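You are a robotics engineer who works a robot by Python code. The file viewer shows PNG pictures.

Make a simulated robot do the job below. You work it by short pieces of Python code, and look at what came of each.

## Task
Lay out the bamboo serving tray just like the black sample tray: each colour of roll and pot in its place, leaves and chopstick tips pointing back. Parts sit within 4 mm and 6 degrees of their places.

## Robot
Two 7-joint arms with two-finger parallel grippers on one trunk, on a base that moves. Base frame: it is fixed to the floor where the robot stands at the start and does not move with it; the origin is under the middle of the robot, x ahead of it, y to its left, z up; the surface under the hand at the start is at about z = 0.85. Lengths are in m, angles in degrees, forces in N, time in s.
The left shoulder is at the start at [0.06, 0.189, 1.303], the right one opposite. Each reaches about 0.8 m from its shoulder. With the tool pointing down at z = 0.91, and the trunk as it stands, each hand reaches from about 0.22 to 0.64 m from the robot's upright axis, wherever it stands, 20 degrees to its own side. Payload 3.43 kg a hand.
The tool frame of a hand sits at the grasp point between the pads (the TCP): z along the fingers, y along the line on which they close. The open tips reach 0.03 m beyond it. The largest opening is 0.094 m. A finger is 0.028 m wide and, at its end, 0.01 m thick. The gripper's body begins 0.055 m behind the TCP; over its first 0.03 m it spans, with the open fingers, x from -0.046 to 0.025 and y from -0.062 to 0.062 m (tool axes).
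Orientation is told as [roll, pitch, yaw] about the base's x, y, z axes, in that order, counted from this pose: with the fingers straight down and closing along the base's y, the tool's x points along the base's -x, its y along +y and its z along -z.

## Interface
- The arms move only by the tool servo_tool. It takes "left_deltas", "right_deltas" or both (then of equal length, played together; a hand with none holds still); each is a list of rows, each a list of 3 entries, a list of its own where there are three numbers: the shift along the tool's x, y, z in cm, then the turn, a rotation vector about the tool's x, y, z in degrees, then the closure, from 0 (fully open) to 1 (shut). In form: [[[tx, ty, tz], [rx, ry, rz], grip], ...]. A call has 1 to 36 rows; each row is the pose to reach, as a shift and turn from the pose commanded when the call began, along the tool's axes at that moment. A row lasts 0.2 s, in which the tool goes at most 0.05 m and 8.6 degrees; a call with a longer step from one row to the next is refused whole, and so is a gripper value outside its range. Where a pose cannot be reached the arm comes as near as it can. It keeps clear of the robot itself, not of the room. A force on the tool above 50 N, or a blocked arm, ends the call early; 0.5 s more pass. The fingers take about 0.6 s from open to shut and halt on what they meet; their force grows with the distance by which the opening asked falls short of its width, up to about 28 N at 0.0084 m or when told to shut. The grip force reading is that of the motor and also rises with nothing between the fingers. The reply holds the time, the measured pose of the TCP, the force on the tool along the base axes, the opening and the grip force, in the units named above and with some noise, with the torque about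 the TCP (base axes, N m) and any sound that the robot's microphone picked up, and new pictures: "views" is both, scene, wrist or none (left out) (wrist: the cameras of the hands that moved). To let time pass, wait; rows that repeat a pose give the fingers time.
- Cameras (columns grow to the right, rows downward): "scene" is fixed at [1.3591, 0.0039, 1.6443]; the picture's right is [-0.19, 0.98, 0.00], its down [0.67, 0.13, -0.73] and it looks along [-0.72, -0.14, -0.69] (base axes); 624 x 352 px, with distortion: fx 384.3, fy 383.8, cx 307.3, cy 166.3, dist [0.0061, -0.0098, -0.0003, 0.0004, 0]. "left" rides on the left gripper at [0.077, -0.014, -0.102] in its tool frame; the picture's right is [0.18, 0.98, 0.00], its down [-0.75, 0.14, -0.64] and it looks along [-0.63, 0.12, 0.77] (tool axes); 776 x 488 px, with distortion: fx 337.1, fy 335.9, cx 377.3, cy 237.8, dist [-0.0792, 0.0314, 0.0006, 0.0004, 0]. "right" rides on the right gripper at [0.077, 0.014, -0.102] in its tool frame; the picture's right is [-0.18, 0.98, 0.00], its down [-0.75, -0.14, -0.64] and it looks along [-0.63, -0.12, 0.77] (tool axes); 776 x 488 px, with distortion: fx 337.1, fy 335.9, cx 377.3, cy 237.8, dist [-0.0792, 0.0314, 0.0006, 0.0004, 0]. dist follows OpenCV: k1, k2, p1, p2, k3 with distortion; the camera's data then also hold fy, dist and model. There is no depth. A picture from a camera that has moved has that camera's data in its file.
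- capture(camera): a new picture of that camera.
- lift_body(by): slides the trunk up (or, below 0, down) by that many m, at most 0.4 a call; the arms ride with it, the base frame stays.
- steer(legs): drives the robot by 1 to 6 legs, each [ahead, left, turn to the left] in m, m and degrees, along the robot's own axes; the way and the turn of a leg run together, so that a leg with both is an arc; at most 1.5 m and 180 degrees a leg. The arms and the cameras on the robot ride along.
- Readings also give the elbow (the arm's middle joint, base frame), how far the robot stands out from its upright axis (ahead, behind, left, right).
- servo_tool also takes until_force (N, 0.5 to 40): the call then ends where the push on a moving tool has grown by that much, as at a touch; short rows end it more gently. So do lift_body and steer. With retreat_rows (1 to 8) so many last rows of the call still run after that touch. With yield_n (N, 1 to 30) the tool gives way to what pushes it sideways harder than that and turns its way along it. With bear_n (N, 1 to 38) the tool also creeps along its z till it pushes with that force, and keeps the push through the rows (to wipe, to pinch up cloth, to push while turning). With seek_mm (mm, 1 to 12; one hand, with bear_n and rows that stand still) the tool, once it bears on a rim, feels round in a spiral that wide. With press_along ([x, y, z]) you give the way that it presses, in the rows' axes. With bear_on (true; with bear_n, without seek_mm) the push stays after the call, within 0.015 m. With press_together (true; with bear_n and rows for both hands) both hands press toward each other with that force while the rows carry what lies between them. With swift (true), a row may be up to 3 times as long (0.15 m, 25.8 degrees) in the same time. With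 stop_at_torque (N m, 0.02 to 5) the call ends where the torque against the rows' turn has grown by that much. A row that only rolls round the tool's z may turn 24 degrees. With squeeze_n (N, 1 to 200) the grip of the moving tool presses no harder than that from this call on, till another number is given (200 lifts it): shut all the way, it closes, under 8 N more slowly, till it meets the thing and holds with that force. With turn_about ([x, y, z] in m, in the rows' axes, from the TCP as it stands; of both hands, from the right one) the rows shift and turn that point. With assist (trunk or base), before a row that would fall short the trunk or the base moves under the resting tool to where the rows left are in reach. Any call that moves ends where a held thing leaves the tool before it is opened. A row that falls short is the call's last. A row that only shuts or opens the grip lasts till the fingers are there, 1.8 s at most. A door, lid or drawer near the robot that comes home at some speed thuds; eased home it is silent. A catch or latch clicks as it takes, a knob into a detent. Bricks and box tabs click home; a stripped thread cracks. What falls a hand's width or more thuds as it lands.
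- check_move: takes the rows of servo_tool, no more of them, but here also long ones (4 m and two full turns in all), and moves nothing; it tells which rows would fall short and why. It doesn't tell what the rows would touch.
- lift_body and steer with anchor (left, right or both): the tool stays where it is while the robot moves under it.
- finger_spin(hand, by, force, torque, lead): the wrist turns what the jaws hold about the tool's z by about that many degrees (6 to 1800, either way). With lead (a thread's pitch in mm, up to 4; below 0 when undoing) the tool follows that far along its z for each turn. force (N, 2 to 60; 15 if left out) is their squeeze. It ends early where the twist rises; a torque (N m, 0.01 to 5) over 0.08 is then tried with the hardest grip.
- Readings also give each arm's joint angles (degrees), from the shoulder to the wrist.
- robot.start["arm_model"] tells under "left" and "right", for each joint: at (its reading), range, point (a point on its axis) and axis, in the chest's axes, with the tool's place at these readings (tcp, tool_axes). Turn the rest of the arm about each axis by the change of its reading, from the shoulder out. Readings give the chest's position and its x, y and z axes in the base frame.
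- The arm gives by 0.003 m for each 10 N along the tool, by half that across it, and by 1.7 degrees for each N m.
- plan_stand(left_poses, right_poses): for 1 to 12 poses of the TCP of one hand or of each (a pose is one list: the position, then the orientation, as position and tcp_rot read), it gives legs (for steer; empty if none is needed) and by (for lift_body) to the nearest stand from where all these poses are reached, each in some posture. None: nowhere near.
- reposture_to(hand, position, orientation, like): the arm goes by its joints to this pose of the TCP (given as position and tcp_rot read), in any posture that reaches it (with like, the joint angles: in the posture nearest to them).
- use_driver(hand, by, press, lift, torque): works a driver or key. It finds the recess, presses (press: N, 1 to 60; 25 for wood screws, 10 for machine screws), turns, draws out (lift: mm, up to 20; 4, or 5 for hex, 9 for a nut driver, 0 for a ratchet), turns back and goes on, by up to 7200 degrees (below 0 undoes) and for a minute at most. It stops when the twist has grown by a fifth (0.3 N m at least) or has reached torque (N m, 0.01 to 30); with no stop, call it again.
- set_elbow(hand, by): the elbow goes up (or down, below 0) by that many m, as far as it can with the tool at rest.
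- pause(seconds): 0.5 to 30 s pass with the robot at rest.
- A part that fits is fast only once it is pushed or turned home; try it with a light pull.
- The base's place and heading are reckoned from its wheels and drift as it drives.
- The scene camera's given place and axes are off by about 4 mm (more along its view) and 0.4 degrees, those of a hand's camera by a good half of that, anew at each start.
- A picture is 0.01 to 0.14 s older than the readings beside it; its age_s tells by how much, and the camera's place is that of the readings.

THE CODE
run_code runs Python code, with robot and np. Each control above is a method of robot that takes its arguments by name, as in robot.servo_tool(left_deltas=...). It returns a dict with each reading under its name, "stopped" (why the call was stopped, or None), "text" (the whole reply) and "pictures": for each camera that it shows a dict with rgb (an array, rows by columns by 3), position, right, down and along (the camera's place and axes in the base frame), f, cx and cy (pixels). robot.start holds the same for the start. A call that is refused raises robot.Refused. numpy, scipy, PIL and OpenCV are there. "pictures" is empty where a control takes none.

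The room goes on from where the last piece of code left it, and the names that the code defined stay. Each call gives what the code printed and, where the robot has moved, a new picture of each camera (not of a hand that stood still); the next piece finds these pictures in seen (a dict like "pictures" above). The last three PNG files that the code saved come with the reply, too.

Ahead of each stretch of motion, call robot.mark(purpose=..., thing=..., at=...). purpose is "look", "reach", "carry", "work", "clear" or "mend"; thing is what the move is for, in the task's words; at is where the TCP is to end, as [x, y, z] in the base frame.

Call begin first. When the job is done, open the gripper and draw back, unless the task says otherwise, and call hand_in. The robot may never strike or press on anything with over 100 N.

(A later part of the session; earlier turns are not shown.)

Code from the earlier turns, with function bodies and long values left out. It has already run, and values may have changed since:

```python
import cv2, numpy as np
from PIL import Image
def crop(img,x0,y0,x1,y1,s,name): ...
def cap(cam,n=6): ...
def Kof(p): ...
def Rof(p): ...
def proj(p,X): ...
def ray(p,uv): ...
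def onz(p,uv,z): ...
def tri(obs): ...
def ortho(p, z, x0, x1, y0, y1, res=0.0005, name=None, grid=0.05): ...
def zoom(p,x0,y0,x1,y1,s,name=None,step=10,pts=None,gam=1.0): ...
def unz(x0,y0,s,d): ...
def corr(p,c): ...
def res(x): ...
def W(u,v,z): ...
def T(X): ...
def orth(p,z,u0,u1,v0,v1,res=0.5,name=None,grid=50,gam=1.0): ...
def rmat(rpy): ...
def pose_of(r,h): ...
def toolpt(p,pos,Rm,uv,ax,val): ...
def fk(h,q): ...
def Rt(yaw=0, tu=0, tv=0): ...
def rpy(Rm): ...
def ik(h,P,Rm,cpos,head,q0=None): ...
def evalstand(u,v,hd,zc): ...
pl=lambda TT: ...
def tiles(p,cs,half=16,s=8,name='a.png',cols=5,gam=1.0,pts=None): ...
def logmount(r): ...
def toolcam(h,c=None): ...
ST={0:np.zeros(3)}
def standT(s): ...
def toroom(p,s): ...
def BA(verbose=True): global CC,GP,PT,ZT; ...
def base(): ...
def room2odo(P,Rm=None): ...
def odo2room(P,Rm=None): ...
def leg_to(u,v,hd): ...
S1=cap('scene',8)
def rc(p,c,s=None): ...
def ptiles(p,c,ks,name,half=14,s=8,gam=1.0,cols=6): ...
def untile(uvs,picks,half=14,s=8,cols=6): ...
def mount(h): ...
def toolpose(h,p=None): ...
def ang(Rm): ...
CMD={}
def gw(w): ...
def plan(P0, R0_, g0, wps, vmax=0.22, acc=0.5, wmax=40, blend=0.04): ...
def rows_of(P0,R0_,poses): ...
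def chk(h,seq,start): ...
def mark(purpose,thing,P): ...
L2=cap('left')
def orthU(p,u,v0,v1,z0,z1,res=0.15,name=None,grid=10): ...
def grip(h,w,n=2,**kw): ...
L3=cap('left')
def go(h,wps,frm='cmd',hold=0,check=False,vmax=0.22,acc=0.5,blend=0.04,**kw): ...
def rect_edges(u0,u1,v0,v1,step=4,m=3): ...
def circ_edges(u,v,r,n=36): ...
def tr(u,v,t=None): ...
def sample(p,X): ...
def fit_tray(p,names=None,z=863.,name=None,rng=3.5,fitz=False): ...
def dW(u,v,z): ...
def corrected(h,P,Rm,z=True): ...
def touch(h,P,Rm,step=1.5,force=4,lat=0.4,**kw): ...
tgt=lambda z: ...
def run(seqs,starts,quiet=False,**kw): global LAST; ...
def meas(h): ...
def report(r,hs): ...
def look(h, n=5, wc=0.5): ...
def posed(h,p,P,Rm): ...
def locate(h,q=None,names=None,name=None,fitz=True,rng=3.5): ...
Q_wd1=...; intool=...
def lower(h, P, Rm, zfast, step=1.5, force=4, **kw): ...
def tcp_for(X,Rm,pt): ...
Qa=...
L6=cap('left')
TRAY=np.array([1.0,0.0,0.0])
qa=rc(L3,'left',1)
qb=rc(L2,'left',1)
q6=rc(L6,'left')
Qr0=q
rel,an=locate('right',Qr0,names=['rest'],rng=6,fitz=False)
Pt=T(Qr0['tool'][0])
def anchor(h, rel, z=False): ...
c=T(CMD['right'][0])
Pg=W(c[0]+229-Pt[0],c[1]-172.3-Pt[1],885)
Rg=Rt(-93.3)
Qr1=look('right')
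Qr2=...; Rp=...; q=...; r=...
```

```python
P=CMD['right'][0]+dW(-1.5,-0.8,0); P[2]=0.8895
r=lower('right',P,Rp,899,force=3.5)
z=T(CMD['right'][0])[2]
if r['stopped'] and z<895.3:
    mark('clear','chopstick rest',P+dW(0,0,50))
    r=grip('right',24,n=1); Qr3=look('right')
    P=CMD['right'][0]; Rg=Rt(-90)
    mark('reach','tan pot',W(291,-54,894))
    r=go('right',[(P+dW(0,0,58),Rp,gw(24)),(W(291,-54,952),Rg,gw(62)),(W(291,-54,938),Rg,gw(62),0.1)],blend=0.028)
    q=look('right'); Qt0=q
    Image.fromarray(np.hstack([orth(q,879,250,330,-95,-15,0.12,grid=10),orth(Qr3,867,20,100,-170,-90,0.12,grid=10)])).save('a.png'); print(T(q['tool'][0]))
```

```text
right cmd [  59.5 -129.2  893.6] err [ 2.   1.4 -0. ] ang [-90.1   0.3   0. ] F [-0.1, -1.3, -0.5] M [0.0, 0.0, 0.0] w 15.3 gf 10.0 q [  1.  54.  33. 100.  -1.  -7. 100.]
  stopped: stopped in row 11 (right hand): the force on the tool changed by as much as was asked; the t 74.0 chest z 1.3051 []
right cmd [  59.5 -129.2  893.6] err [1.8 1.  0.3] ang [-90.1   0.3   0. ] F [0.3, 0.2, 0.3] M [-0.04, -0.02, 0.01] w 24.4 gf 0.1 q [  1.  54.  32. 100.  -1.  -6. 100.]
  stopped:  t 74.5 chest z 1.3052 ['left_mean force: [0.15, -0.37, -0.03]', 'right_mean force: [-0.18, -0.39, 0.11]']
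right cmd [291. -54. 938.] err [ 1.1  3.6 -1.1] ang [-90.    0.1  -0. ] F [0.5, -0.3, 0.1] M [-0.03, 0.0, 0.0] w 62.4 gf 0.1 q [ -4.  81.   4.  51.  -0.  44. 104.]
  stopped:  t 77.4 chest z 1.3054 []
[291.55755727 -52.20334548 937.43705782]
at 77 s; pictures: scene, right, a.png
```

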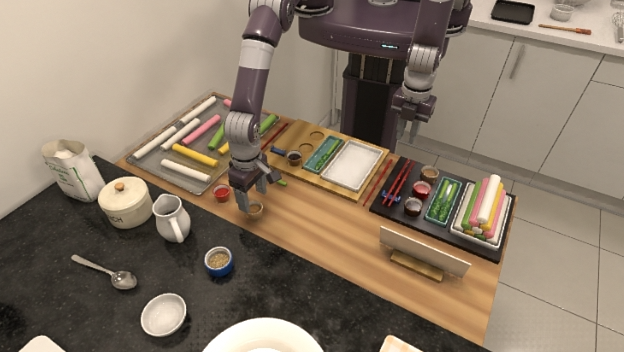

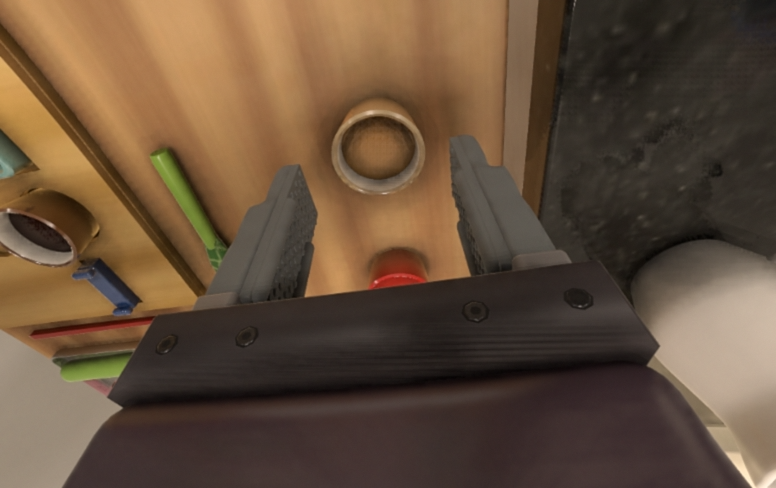

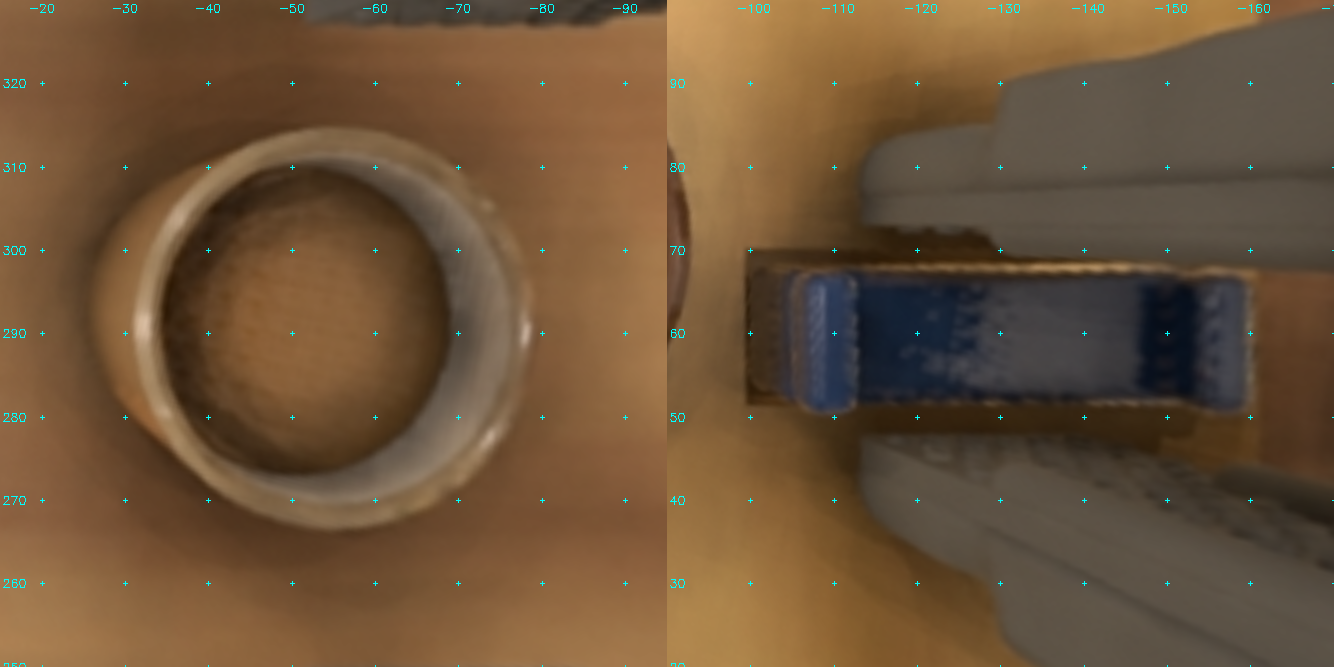

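```python
Pg=W(290.1,-57.0,894.8)
r=go('right',[(Pg+dW(0,0,18),Rg,gw(60)),(Pg,Rg,gw(58),0.06)],vmax=0.12)
r=grip('right',None,n=1,squeeze_n=12); Qp0=look('right')
if 0.040<r['right_gripper_width']<0.050:
    Pp=W(-70-0.5,-64.6-0.8,902.8)
    mark('carry','tan pot',Pp)
    r=go('right',[(Pg+dW(0,0,62),Rg,1.),(Pp+dW(0,0,54),Rg,1.),(Pp+dW(0,0,17),Rg,1.,0.06)],vmax=0.18,acc=0.25,blend=0.028)
    q=look('right'); rel,an=locate('right',q,names=['c2'],name='b.png')
    Image.fromarray(np.hstack([intool(Qp0,16,x=(-45,55),y=(-45,45),res=0.15,grid=10),intool(q,16,x=(-45,55),y=(-45,45),res=0.15,grid=10)])).save('a.png')
    orth(q,863,-130,40,-180,-10,0.2,'c.png',grid=10); print(T(q['tool'][0]))
```

```text
right cmd [290.1 -57.  894.8] err [1.1 1.3 0.7] ang [-90.1   0.2   0.1] F [-0.4, 0.0, 0.6] M [-0.02, -0.01, 0.02] w 58.2 gf 0.1 q [ -3.  89.   2.  44.   0.  45. 103.]
  stopped:  t 78.7 chest z 1.3054 []
right cmd [290.1 -57.  894.8] err [1.2 0.9 0.8] ang [-90.1   0.4  -0.1] F [-0.9, 0.2, 0.3] M [0.0, 0.01, 0.06] w 46.7 gf 10.0 q [ -3.  89.   2.  44.   0.  45. 103.]
  stopped:  t 79.7 chest z 1.3054 ['left_mean force: [-0.11, 0.16, 0.24]', 'right_mean force: [-0.19, 0.31, 0.04]']
right cmd [-70.5 -65.4 919.8] err [ 0.4  2.  -0.2] ang [-90.1   0.1   0. ] F [0.8, 0.3, -0.9] M [-0.01, 0.0, -0.01] w 46.7 gf 9.7 q [-25.  45.  46. 114.  -0. -24. 125.]
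  stopped:  t 83.8 chest z 1.3088 []
tray fit [-0.8   1.94 -0.    0.08  2.81] n 36 mad 0.06 {np.str_('c2'): 36}
  tool in tray [-69.48 -66.33 916.87] [-90.04   0.04   0.  ]  cmd-rel [-1.02  0.93  2.93] 0.04
[-70.28410668 -64.38796522 919.68174919]
at 84 s; pictures: scene, right, b.png, a.png, c.png
```

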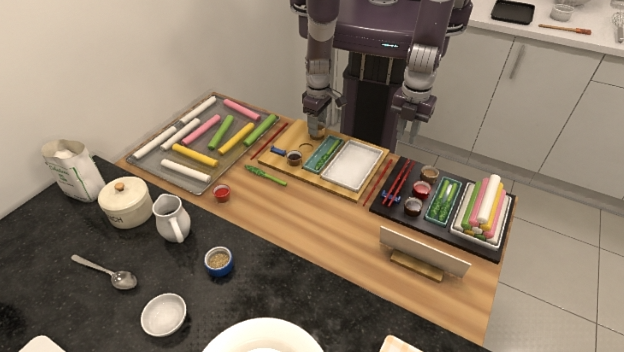

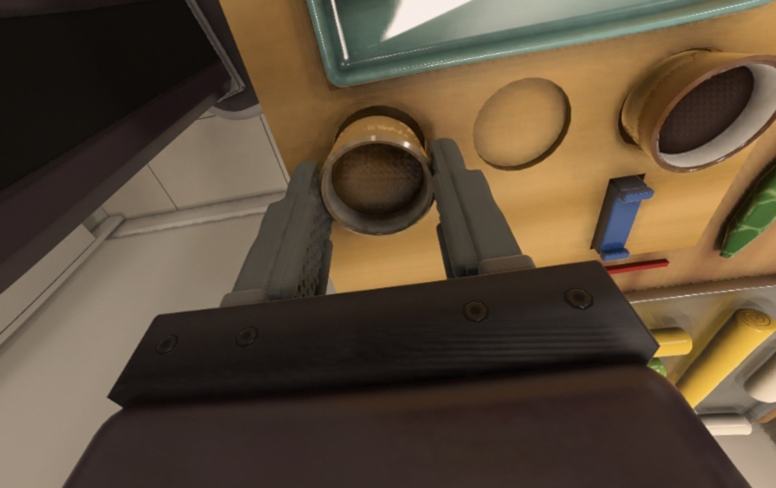

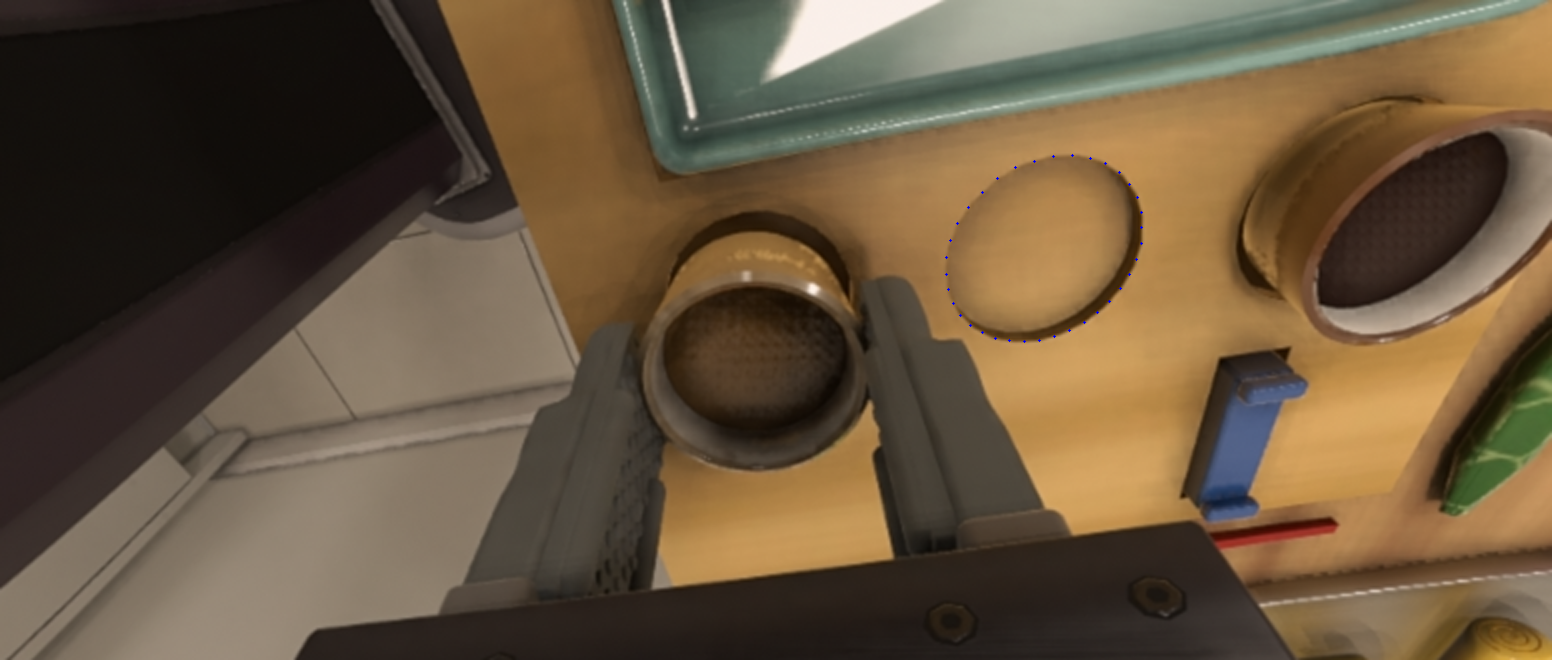

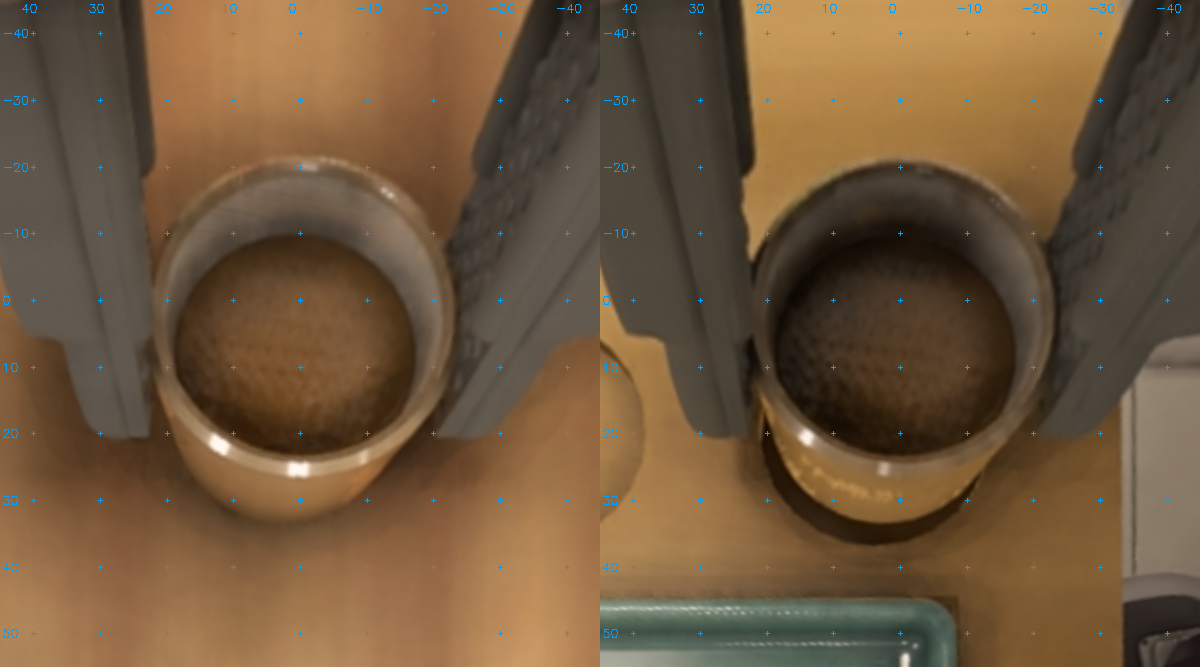

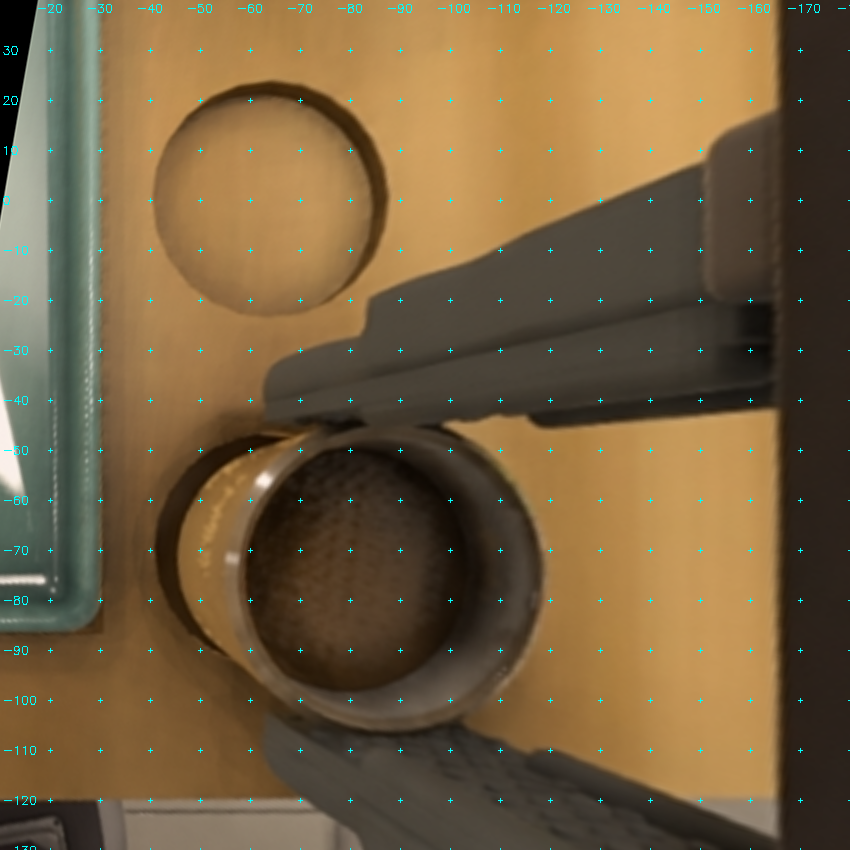

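```python
P=CMD['right'][0]+dW(0.9,-2.1,0); P[2]=0.8995
r=lower('right',P,Rg,908.5,force=3.5)
z=T(CMD['right'][0])[2]
if r['stopped'] and z<905:
    mark('clear','tan pot',P+dW(0,0,50))
    r=grip('right',56,n=1)
    P=CMD['right'][0]
    mark('reach','red pot',W(286,-167,894.8))
    r=go('right',[(P+dW(0,0,52),Rg,gw(56)),(W(286,-167,952),Rg,gw(62)),(W(286,-167,935),Rg,gw(62),0.1)],blend=0.026)
    q=look('right'); Qt0=q
    orth(q,879,245,325,-205,-125,0.12,'a.png',grid=10); print(T(q['tool'][0]))
```

```text
right cmd [-69.6 -67.5 903.3] err [ 1.4  0.5 -0. ] ang [-90.1   0.1  -0. ] F [-1.1, 0.0, -1.1] M [0.02, 0.02, -0.02] w 46.7 gf 10.0 q [-25.  48.  46. 111.  -0. -25. 125.]
  stopped: stopped in row 9 (right hand): the force on the tool changed by as much as was asked; the  t 86.1 chest z 1.3088 []
right cmd [-69.6 -67.5 903.3] err [ 1.5  1.6 -0.4] ang [-90.1   0.2   0. ] F [-0.5, 0.8, 0.0] M [0.01, -0.03, -0.03] w 56.4 gf 0.1 q [-24.  48.  46. 111.  -0. -25. 125.]
  stopped:  t 86.9 chest z 1.3088 ['left_mean force: [0.03, 0.14, -0.29]', 'right_mean force: [0.16, -0.21, -0.42]']
right cmd [ 286. -167.  935.] err [ 1.7  1.4 -1. ] ang [-90.    0.1   0. ] F [0.3, -0.2, -0.4] M [0.03, -0.02, 0.0] w 61.3 gf 0.1 q [ 9. 77.  6. 58.  0. 39. 91.]
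  stopped:  t 89.8 chest z 1.3105 []
[ 286.85156237 -166.29450229  934.52212763]
at 90 s; pictures: scene, right, a.png
```

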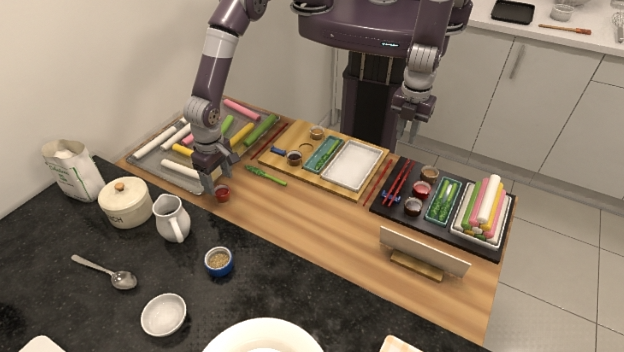

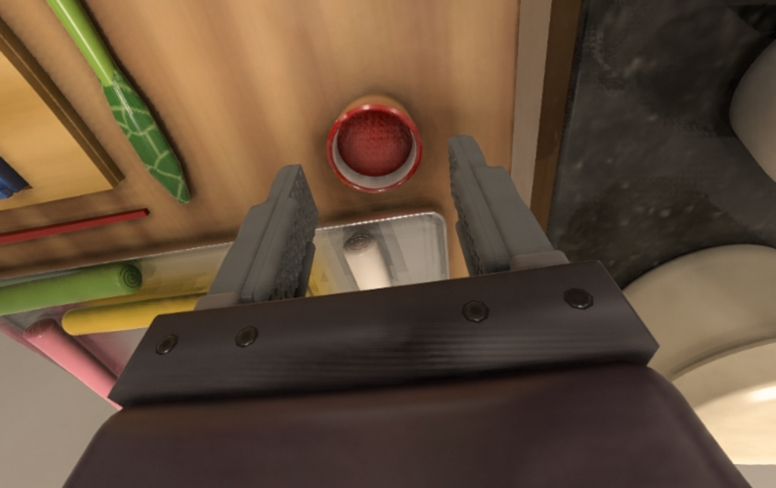

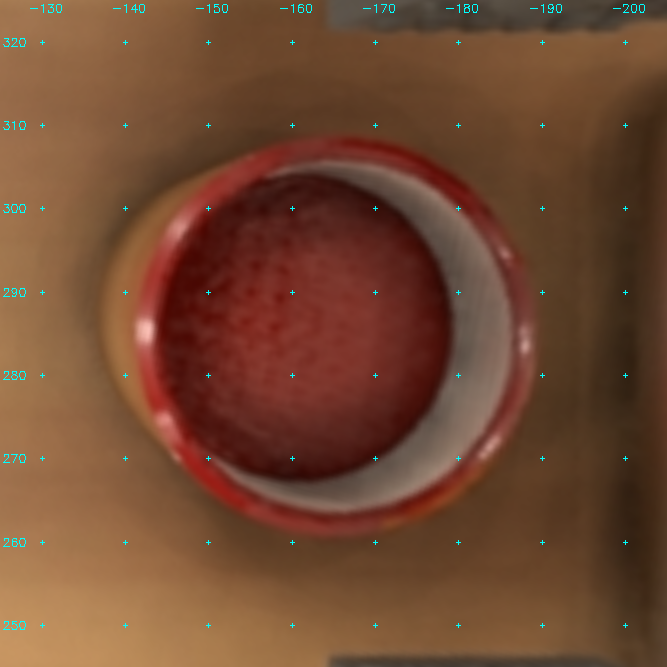

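```python
Pg=W(283.9,-165.9,894.8)
r=go('right',[(Pg+dW(0,0,18),Rg,gw(60)),(Pg,Rg,gw(58),0.06)],vmax=0.12)
r=grip('right',None,n=1,squeeze_n=12); Qp0=look('right')
if 0.040<r['right_gripper_width']<0.050:
    Pp=W(0.2,-65.2,902.8)
    mark('carry','red pot',Pp)
    r=go('right',[(Pg+dW(0,0,62),Rg,1.),(Pp+dW(0,0,56),Rg,1.),(Pp+dW(0,0,22),Rg,1.,0.06)],vmax=0.18,acc=0.25,blend=0.028)
    q=look('right')
    Image.fromarray(np.hstack([intool(Qp0,16.5,x=(-45,55),y=(-45,45),res=0.15,grid=10),intool(q,16.5,x=(-45,55),y=(-45,45),res=0.15,grid=10)])).save('a.png')
    Image.fromarray(np.hstack([orth(q,863,-110,130,-180,-10,0.25,grid=10),orth(q,887,-110,130,-180,-10,0.25,grid=10)])).save('c.png'); print(T(q['tool'][0]))
```

```text
right cmd [ 283.9 -165.9  894.8] err [ 2.2  2.2 -1.1] ang [-90.1   0.3   0.2] F [0.1, 0.9, -0.5] M [0.01, 0.01, 0.01] w 59.5 gf 0.0 q [ 9. 85.  5. 51.  0. 39. 91.]
  stopped:  t 91.3 chest z 1.3105 []
right cmd [ 283.9 -165.9  894.8] err [ 2.   1.3 -0.5] ang [-90.1   0.3  -0.1] F [-0.3, -0.1, 0.2] M [0.01, 0.01, -0.01] w 47.1 gf 10.4 q [ 8. 85.  5. 51. -0. 39. 92.]
  stopped:  t 92.4 chest z 1.3105 ['left_mean force: [0.17, 0.04, -0.04]', 'right_mean force: [0.12, -0.06, 0.07]']
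right cmd [  0.2 -65.2 924.8] err [ 0.8  0.9 -0.1] ang [-89.9   0.1  -0.1] F [-0.3, -0.1, -1.4] M [0.04, 0.01, -0.01] w 47.1 gf 10.6 q [-16.  46.  39. 107.   0. -12. 116.]
  stopped:  t 96.2 chest z 1.3108 []
[  0.59138211 -64.72825986 924.75734218]
at 96 s; pictures: scene, right, a.png, c.png
```

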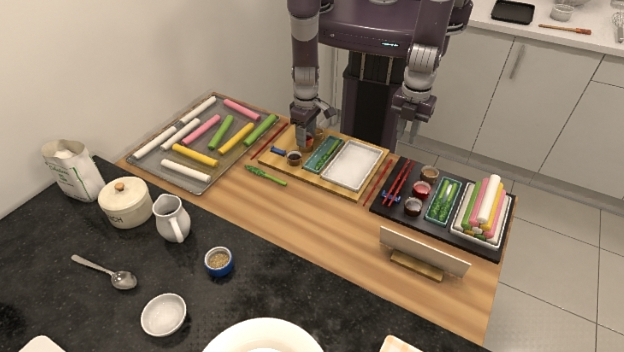

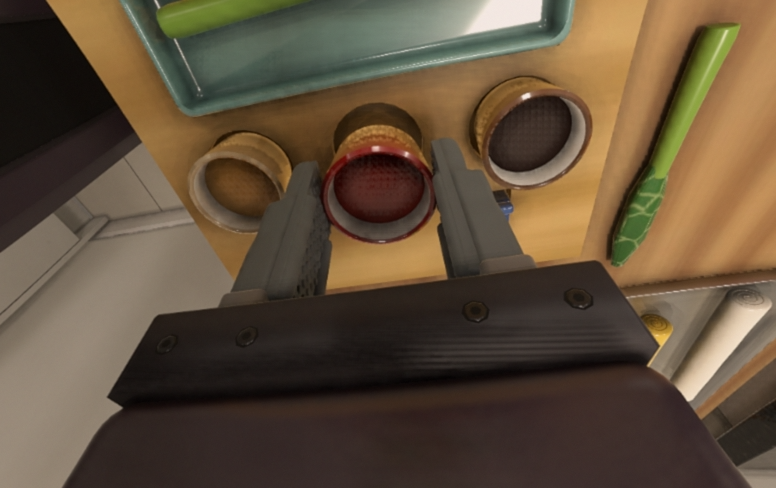

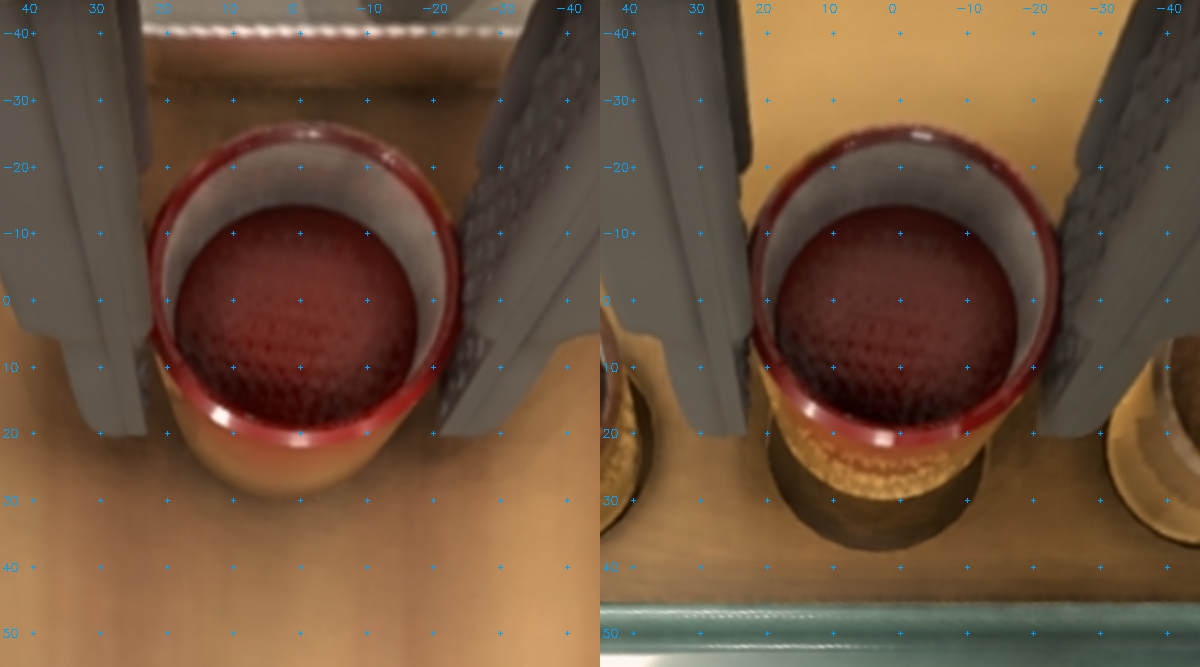

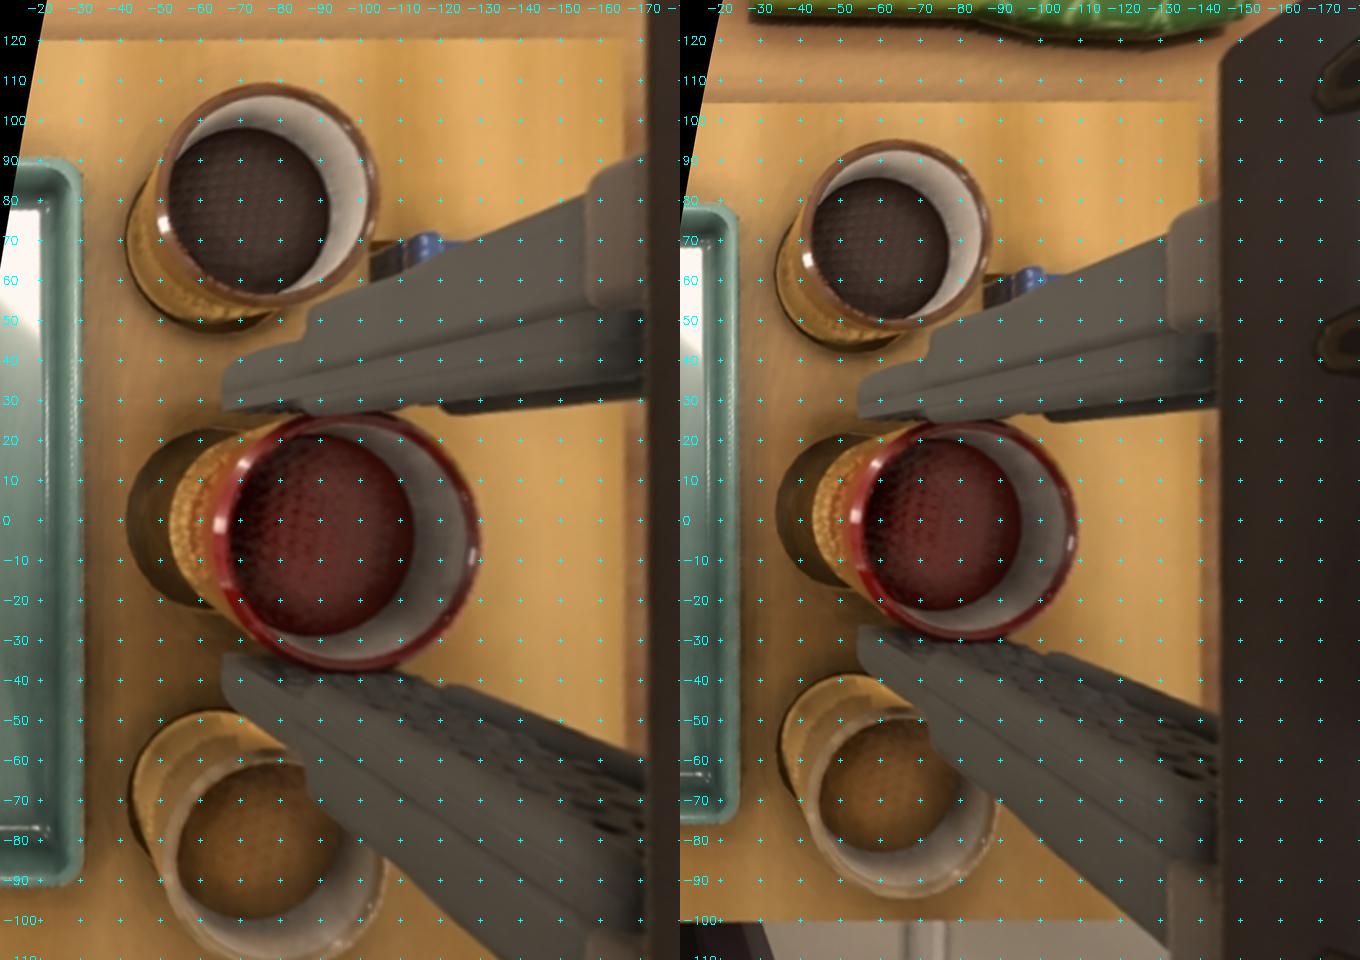

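```python
Image.fromarray(np.vstack([orth(q,857.5,135,185,-200,-20,0.15,grid=10),orth(Qt0,857.5,135,185,-200,-20,0.15,grid=10),orth(Qr2,857.5,135,185,-200,-20,0.15,grid=10)])).save('a.png')
P=CMD['right'][0]+dW(0.4,2.0,0); P[2]=0.899
r=lower('right',P,Rg,908,force=3.5)
z=T(CMD['right'][0])[2]
if r['stopped'] and z<904.5:
    mark('clear','red pot',P+dW(0,0,50))
    r=grip('right',54,n=1)
```

```text
right cmd [  0.6 -63.2 901.1] err [ 0.8  0.8 -0. ] ang [-89.9   0.1  -0.1] F [0.3, 0.7, -0.6] M [0.01, 0.0, 0.0] w 47.1 gf 10.8 q [-16.  54.  34. 107.   0. -14. 116.]
  stopped: stopped in row 10 (right hand): the force on the tool changed by as much as was asked; the t 98.6 chest z 1.3129 []
right cmd [  0.6 -63.2 901.1] err [2.4 1.2 0.7] ang [-89.9   0.2  -0.1] F [-0.3, -0.8, 0.3] M [0.0, 0.03, -0.01] w 54.0 gf 0.1 q [-16.  54.  34. 107.   0. -14. 116.]
  stopped:  t 99.2 chest z 1.313 ['left_mean force: [0.0, -0.1, 0.21]', 'right_mean force: [0.04, 0.19, -0.3]']
at 99 s; pictures: scene, right, a.png
```

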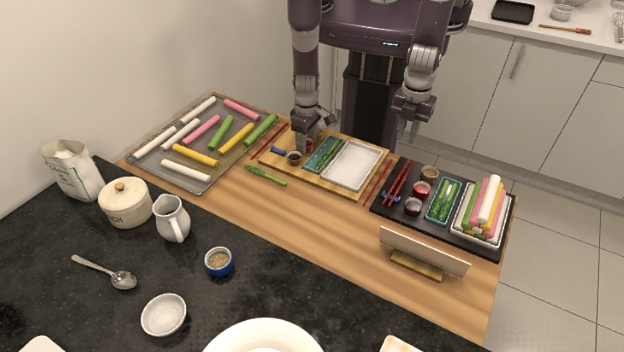

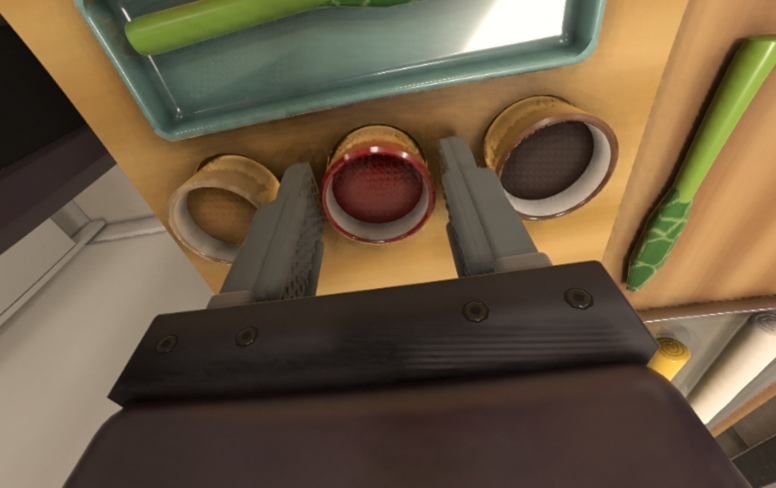

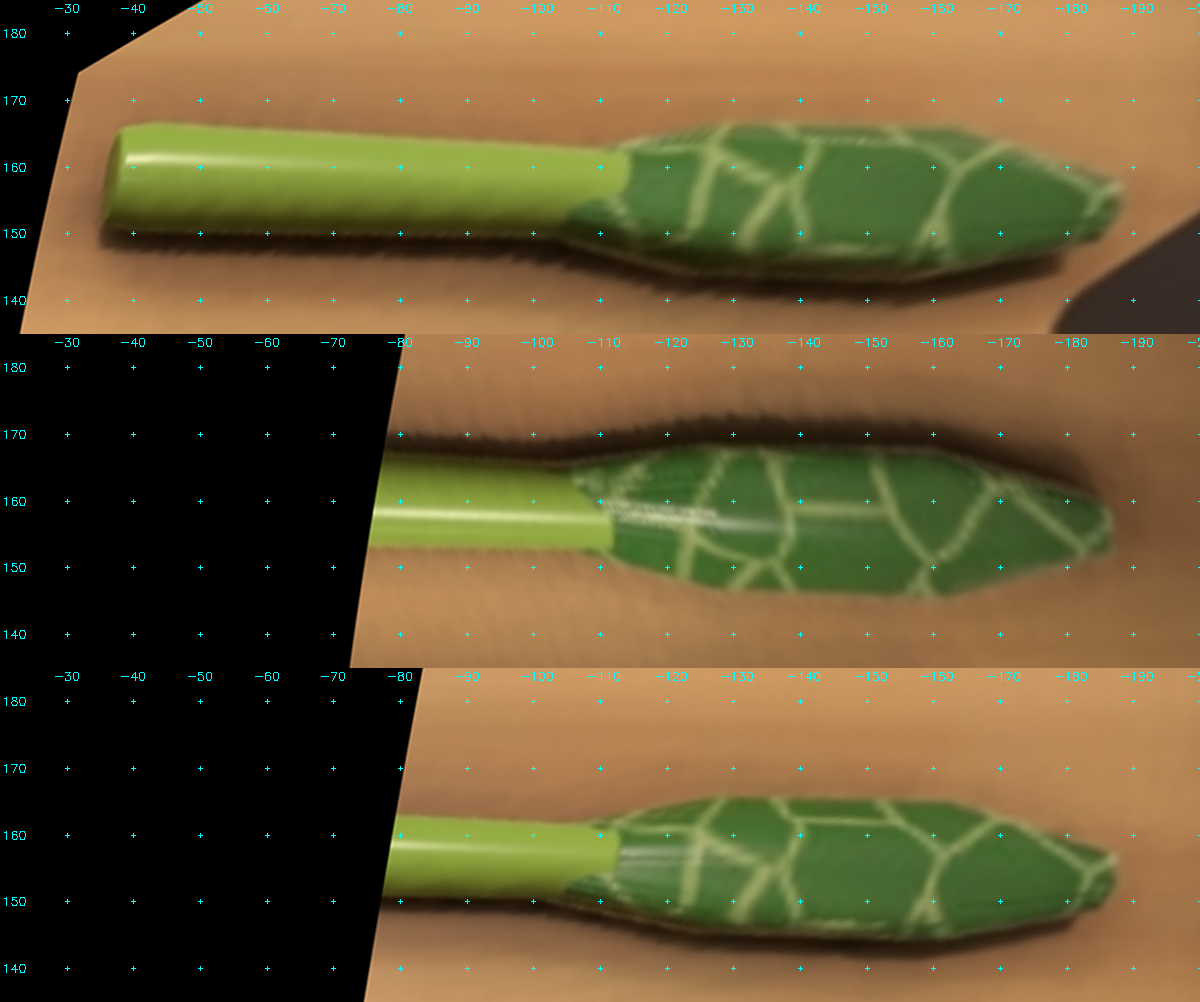

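```python
P=CMD['right'][0]; Pg=W(158.4,-60.5,883.8); Rg=Rt(-91.5)
mark('reach','right leaf',Pg)
r=go('right',[(P+dW(0,0,48),Rt(-90),gw(54)),(Pg+dW(0,0,60),Rg,gw(28)),(Pg+dW(0,0,12),Rg,gw(27),0.12),(Pg,Rg,gw(27),0.04)],blend=0.024)
Ql0=look('right')
r=grip('right',None,n=1,squeeze_n=8); Ql1=look('right')
if 0.012<r['right_gripper_width']<0.017:
    Rp=Rt(0,tv=5.5); Pp=tcp_for(W(0.3-51.3,-13.0,881.3),Rp,(0,0,26.5))
    mark('carry','right leaf',Pp)
    r=go('right',[(Pg+dW(0,0,72),Rg,1.),(Pp+dW(0,0,56),Rp,1.),(Pp+dW(0,0,22),Rp,1.,0.08)],blend=0.028)
    q=look('right'); print(T(q['tool'][0]))
    Image.fromarray(np.hstack([intool(Ql1,27.5,x=(-100,40),y=(-30,30),res=0.16,grid=10),intool(q,27.5,x=(-100,40),y=(-30,30),res=0.16,grid=10)])).save('a.png')
    Image.fromarray(np.hstack([orth(q,875.5,-110,100,-60,50,0.22,grid=10),orth(q,867,-110,100,-60,50,0.22,grid=10)])).save('b.png')
```

```text
right cmd [158.4 -60.5 883.8] err [1.6 0.6 0.7] ang [-91.4   0.1   0.3] F [-0.2, -0.4, 0.6] M [0.02, 0.0, 0.0] w 26.6 gf 0.2 q [ -7.  68.  19.  80.   1.  13. 107.]
  stopped:  t 101.8 chest z 1.313 []
right cmd [158.4 -60.5 883.8] err [1.1 0.8 1.1] ang [-91.4   0.2  -0. ] F [0.1, 0.0, 0.4] M [0.0, 0.01, 0.01] w 14.5 gf 7.0 q [ -7.  68.  19.  80.  -0.  13. 108.]
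  stopped:  t 103.0 chest z 1.313 ['left_mean force: [-0.19, 0.16, 0.19]', 'right_mean force: [-0.01, 0.06, 0.03]']
right cmd [-48.5 -13.  929.7] err [-0.   0.9  0.9] ang [0.1 5.7 0.1] F [-0.9, -0.2, 0.1] M [-0.02, 0.01, -0.02] w 14.5 gf 6.2 q [-30.  23.  74.  81.  31.   7.   8.]
  stopped:  t 107.0 chest z 1.3122 []
[-48.4643816  -12.54086637 930.1406543 ]
at 107 s; pictures: scene, right, a.png, b.png
```

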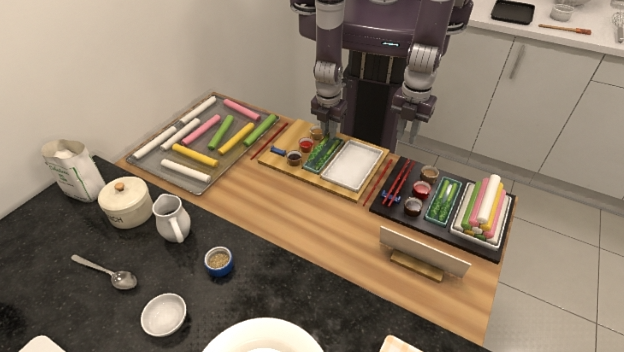

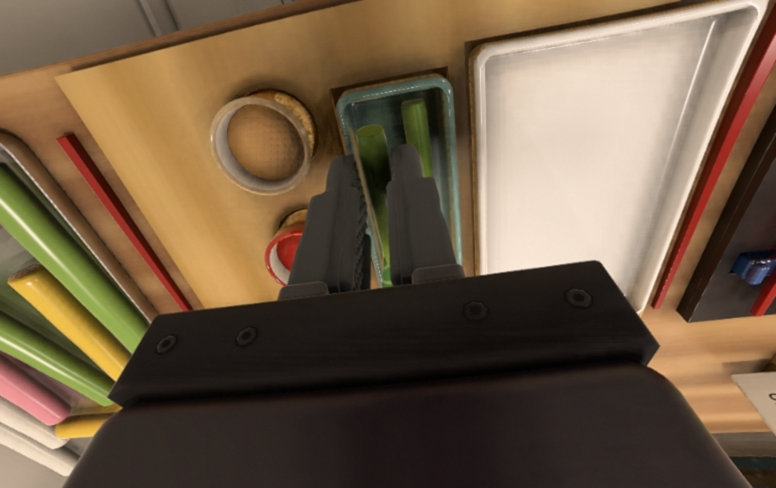

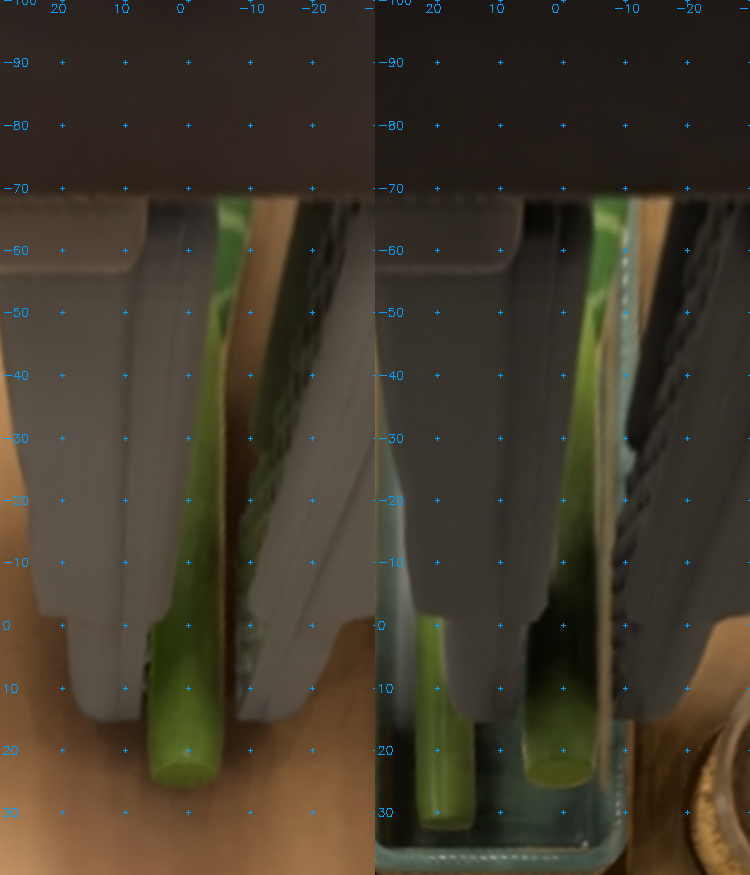

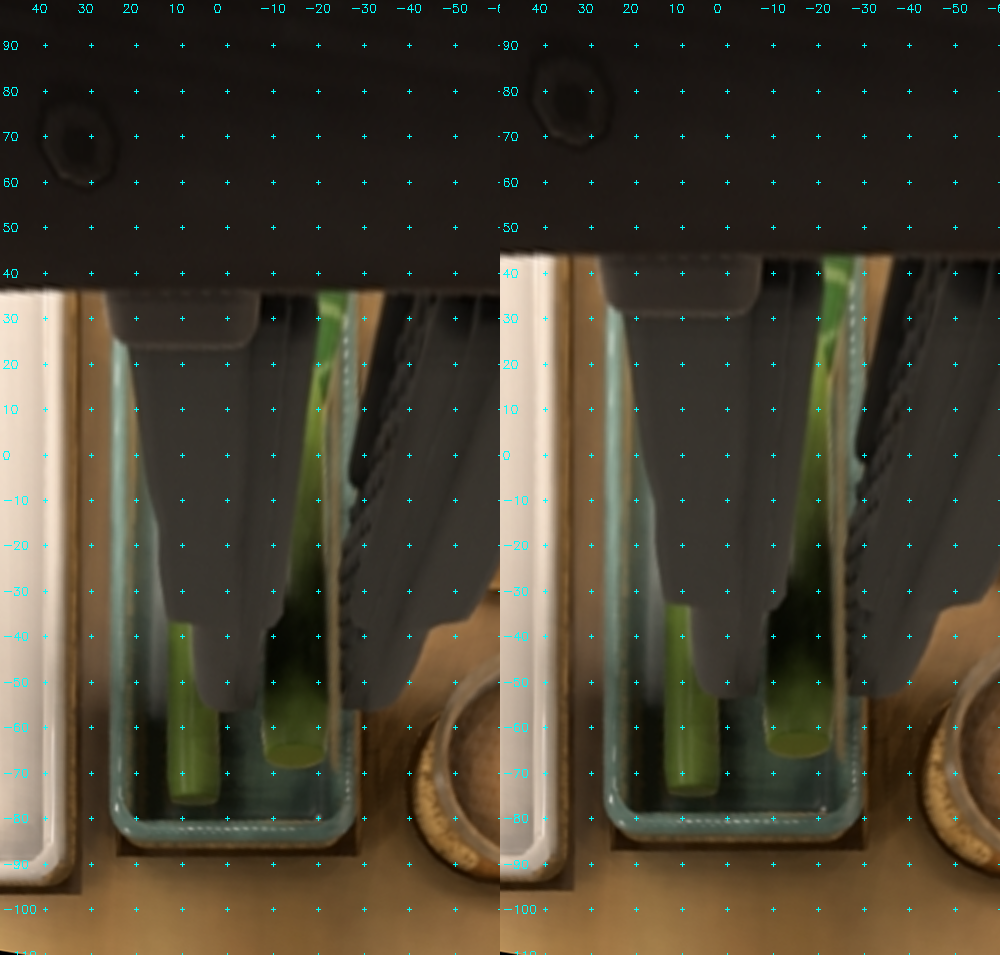

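```python
P=CMD['right'][0]+dW(0,-0.5,-22.5)
r=go('right',[(P+dW(0,0,8),Rp,1.),(P,Rp,1.,0.025)],vmax=0.06,acc=0.2)
mark('clear','right leaf',P+dW(0,0,50))
r=grip('right',21,n=1)
Ql2=look('right')
mark('reach','right chopstick',W(3,-191.5,882.3))
r=go('right',[(P+dW(0,0,45),Rp,gw(21)),(W(3,-191.5,948),Rt(0),gw(20)),(W(3,-191.5,925),Rt(0),gw(20),0.1)],blend=0.022)
q=look('right'); Qc0=q; rel,an=locate('right',q,names=['rest'],fitz=False); print(T(q['tool'][0]))
Image.fromarray(np.hstack([orth(q,856,-90,140,-225,-150,0.25,grid=10),orth(q,863,-90,140,-225,-90,0.25,grid=10),orth(q,868,-90,140,-40,40,0.25,grid=10)])).save('a.png')
```

```text
right cmd [-48.5 -13.5 907.2] err [0.9 1.1 0.8] ang [0.  5.7 0.1] F [0.4, 0.2, 0.5] M [-0.03, -0.02, 0.02] w 14.5 gf 7.0 q [-29.  26.  78.  75.  33.   7.   6.]
  stopped:  t 108.3 chest z 1.3122 []
right cmd [-48.5 -13.5 907.2] err [1.8 0.4 0.7] ang [0.1 5.7 0.1] F [-0.6, -0.1, 0.6] M [0.02, -0.01, -0.01] w 21.4 gf 0.2 q [-29.  27.  78.  74.  33.   7.   6.]
  stopped:  t 108.9 chest z 1.3122 ['left_mean force: [0.11, -0.15, 0.13]', 'right_mean force: [-0.12, 0.21, -0.01]']
right cmd [   3.  -191.5  925. ] err [ 1.2 -1.7  1.8] ang [-0.1  0.1  0. ] F [-0.2, -0.1, 0.1] M [0.01, -0.01, -0.02] w 20.9 gf 0.0 q [ 14.  17.  82.  80.  10.  -0. -14.]
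  stopped:  t 111.5 chest z 1.3127 []
tray fit [-0.01  0.56  0.01 -0.    0.  ] n 20 mad 0.09 {np.str_('rest'): 20}
  tool in tray [   3.56 -192.89  925.92] [-0.05  0.03  0.  ]  cmd-rel [-0.56  1.39 -0.92] 0.05
[   3.5827599  -192.33530982  925.92114727]
at 111 s; pictures: scene, right, a.png
```

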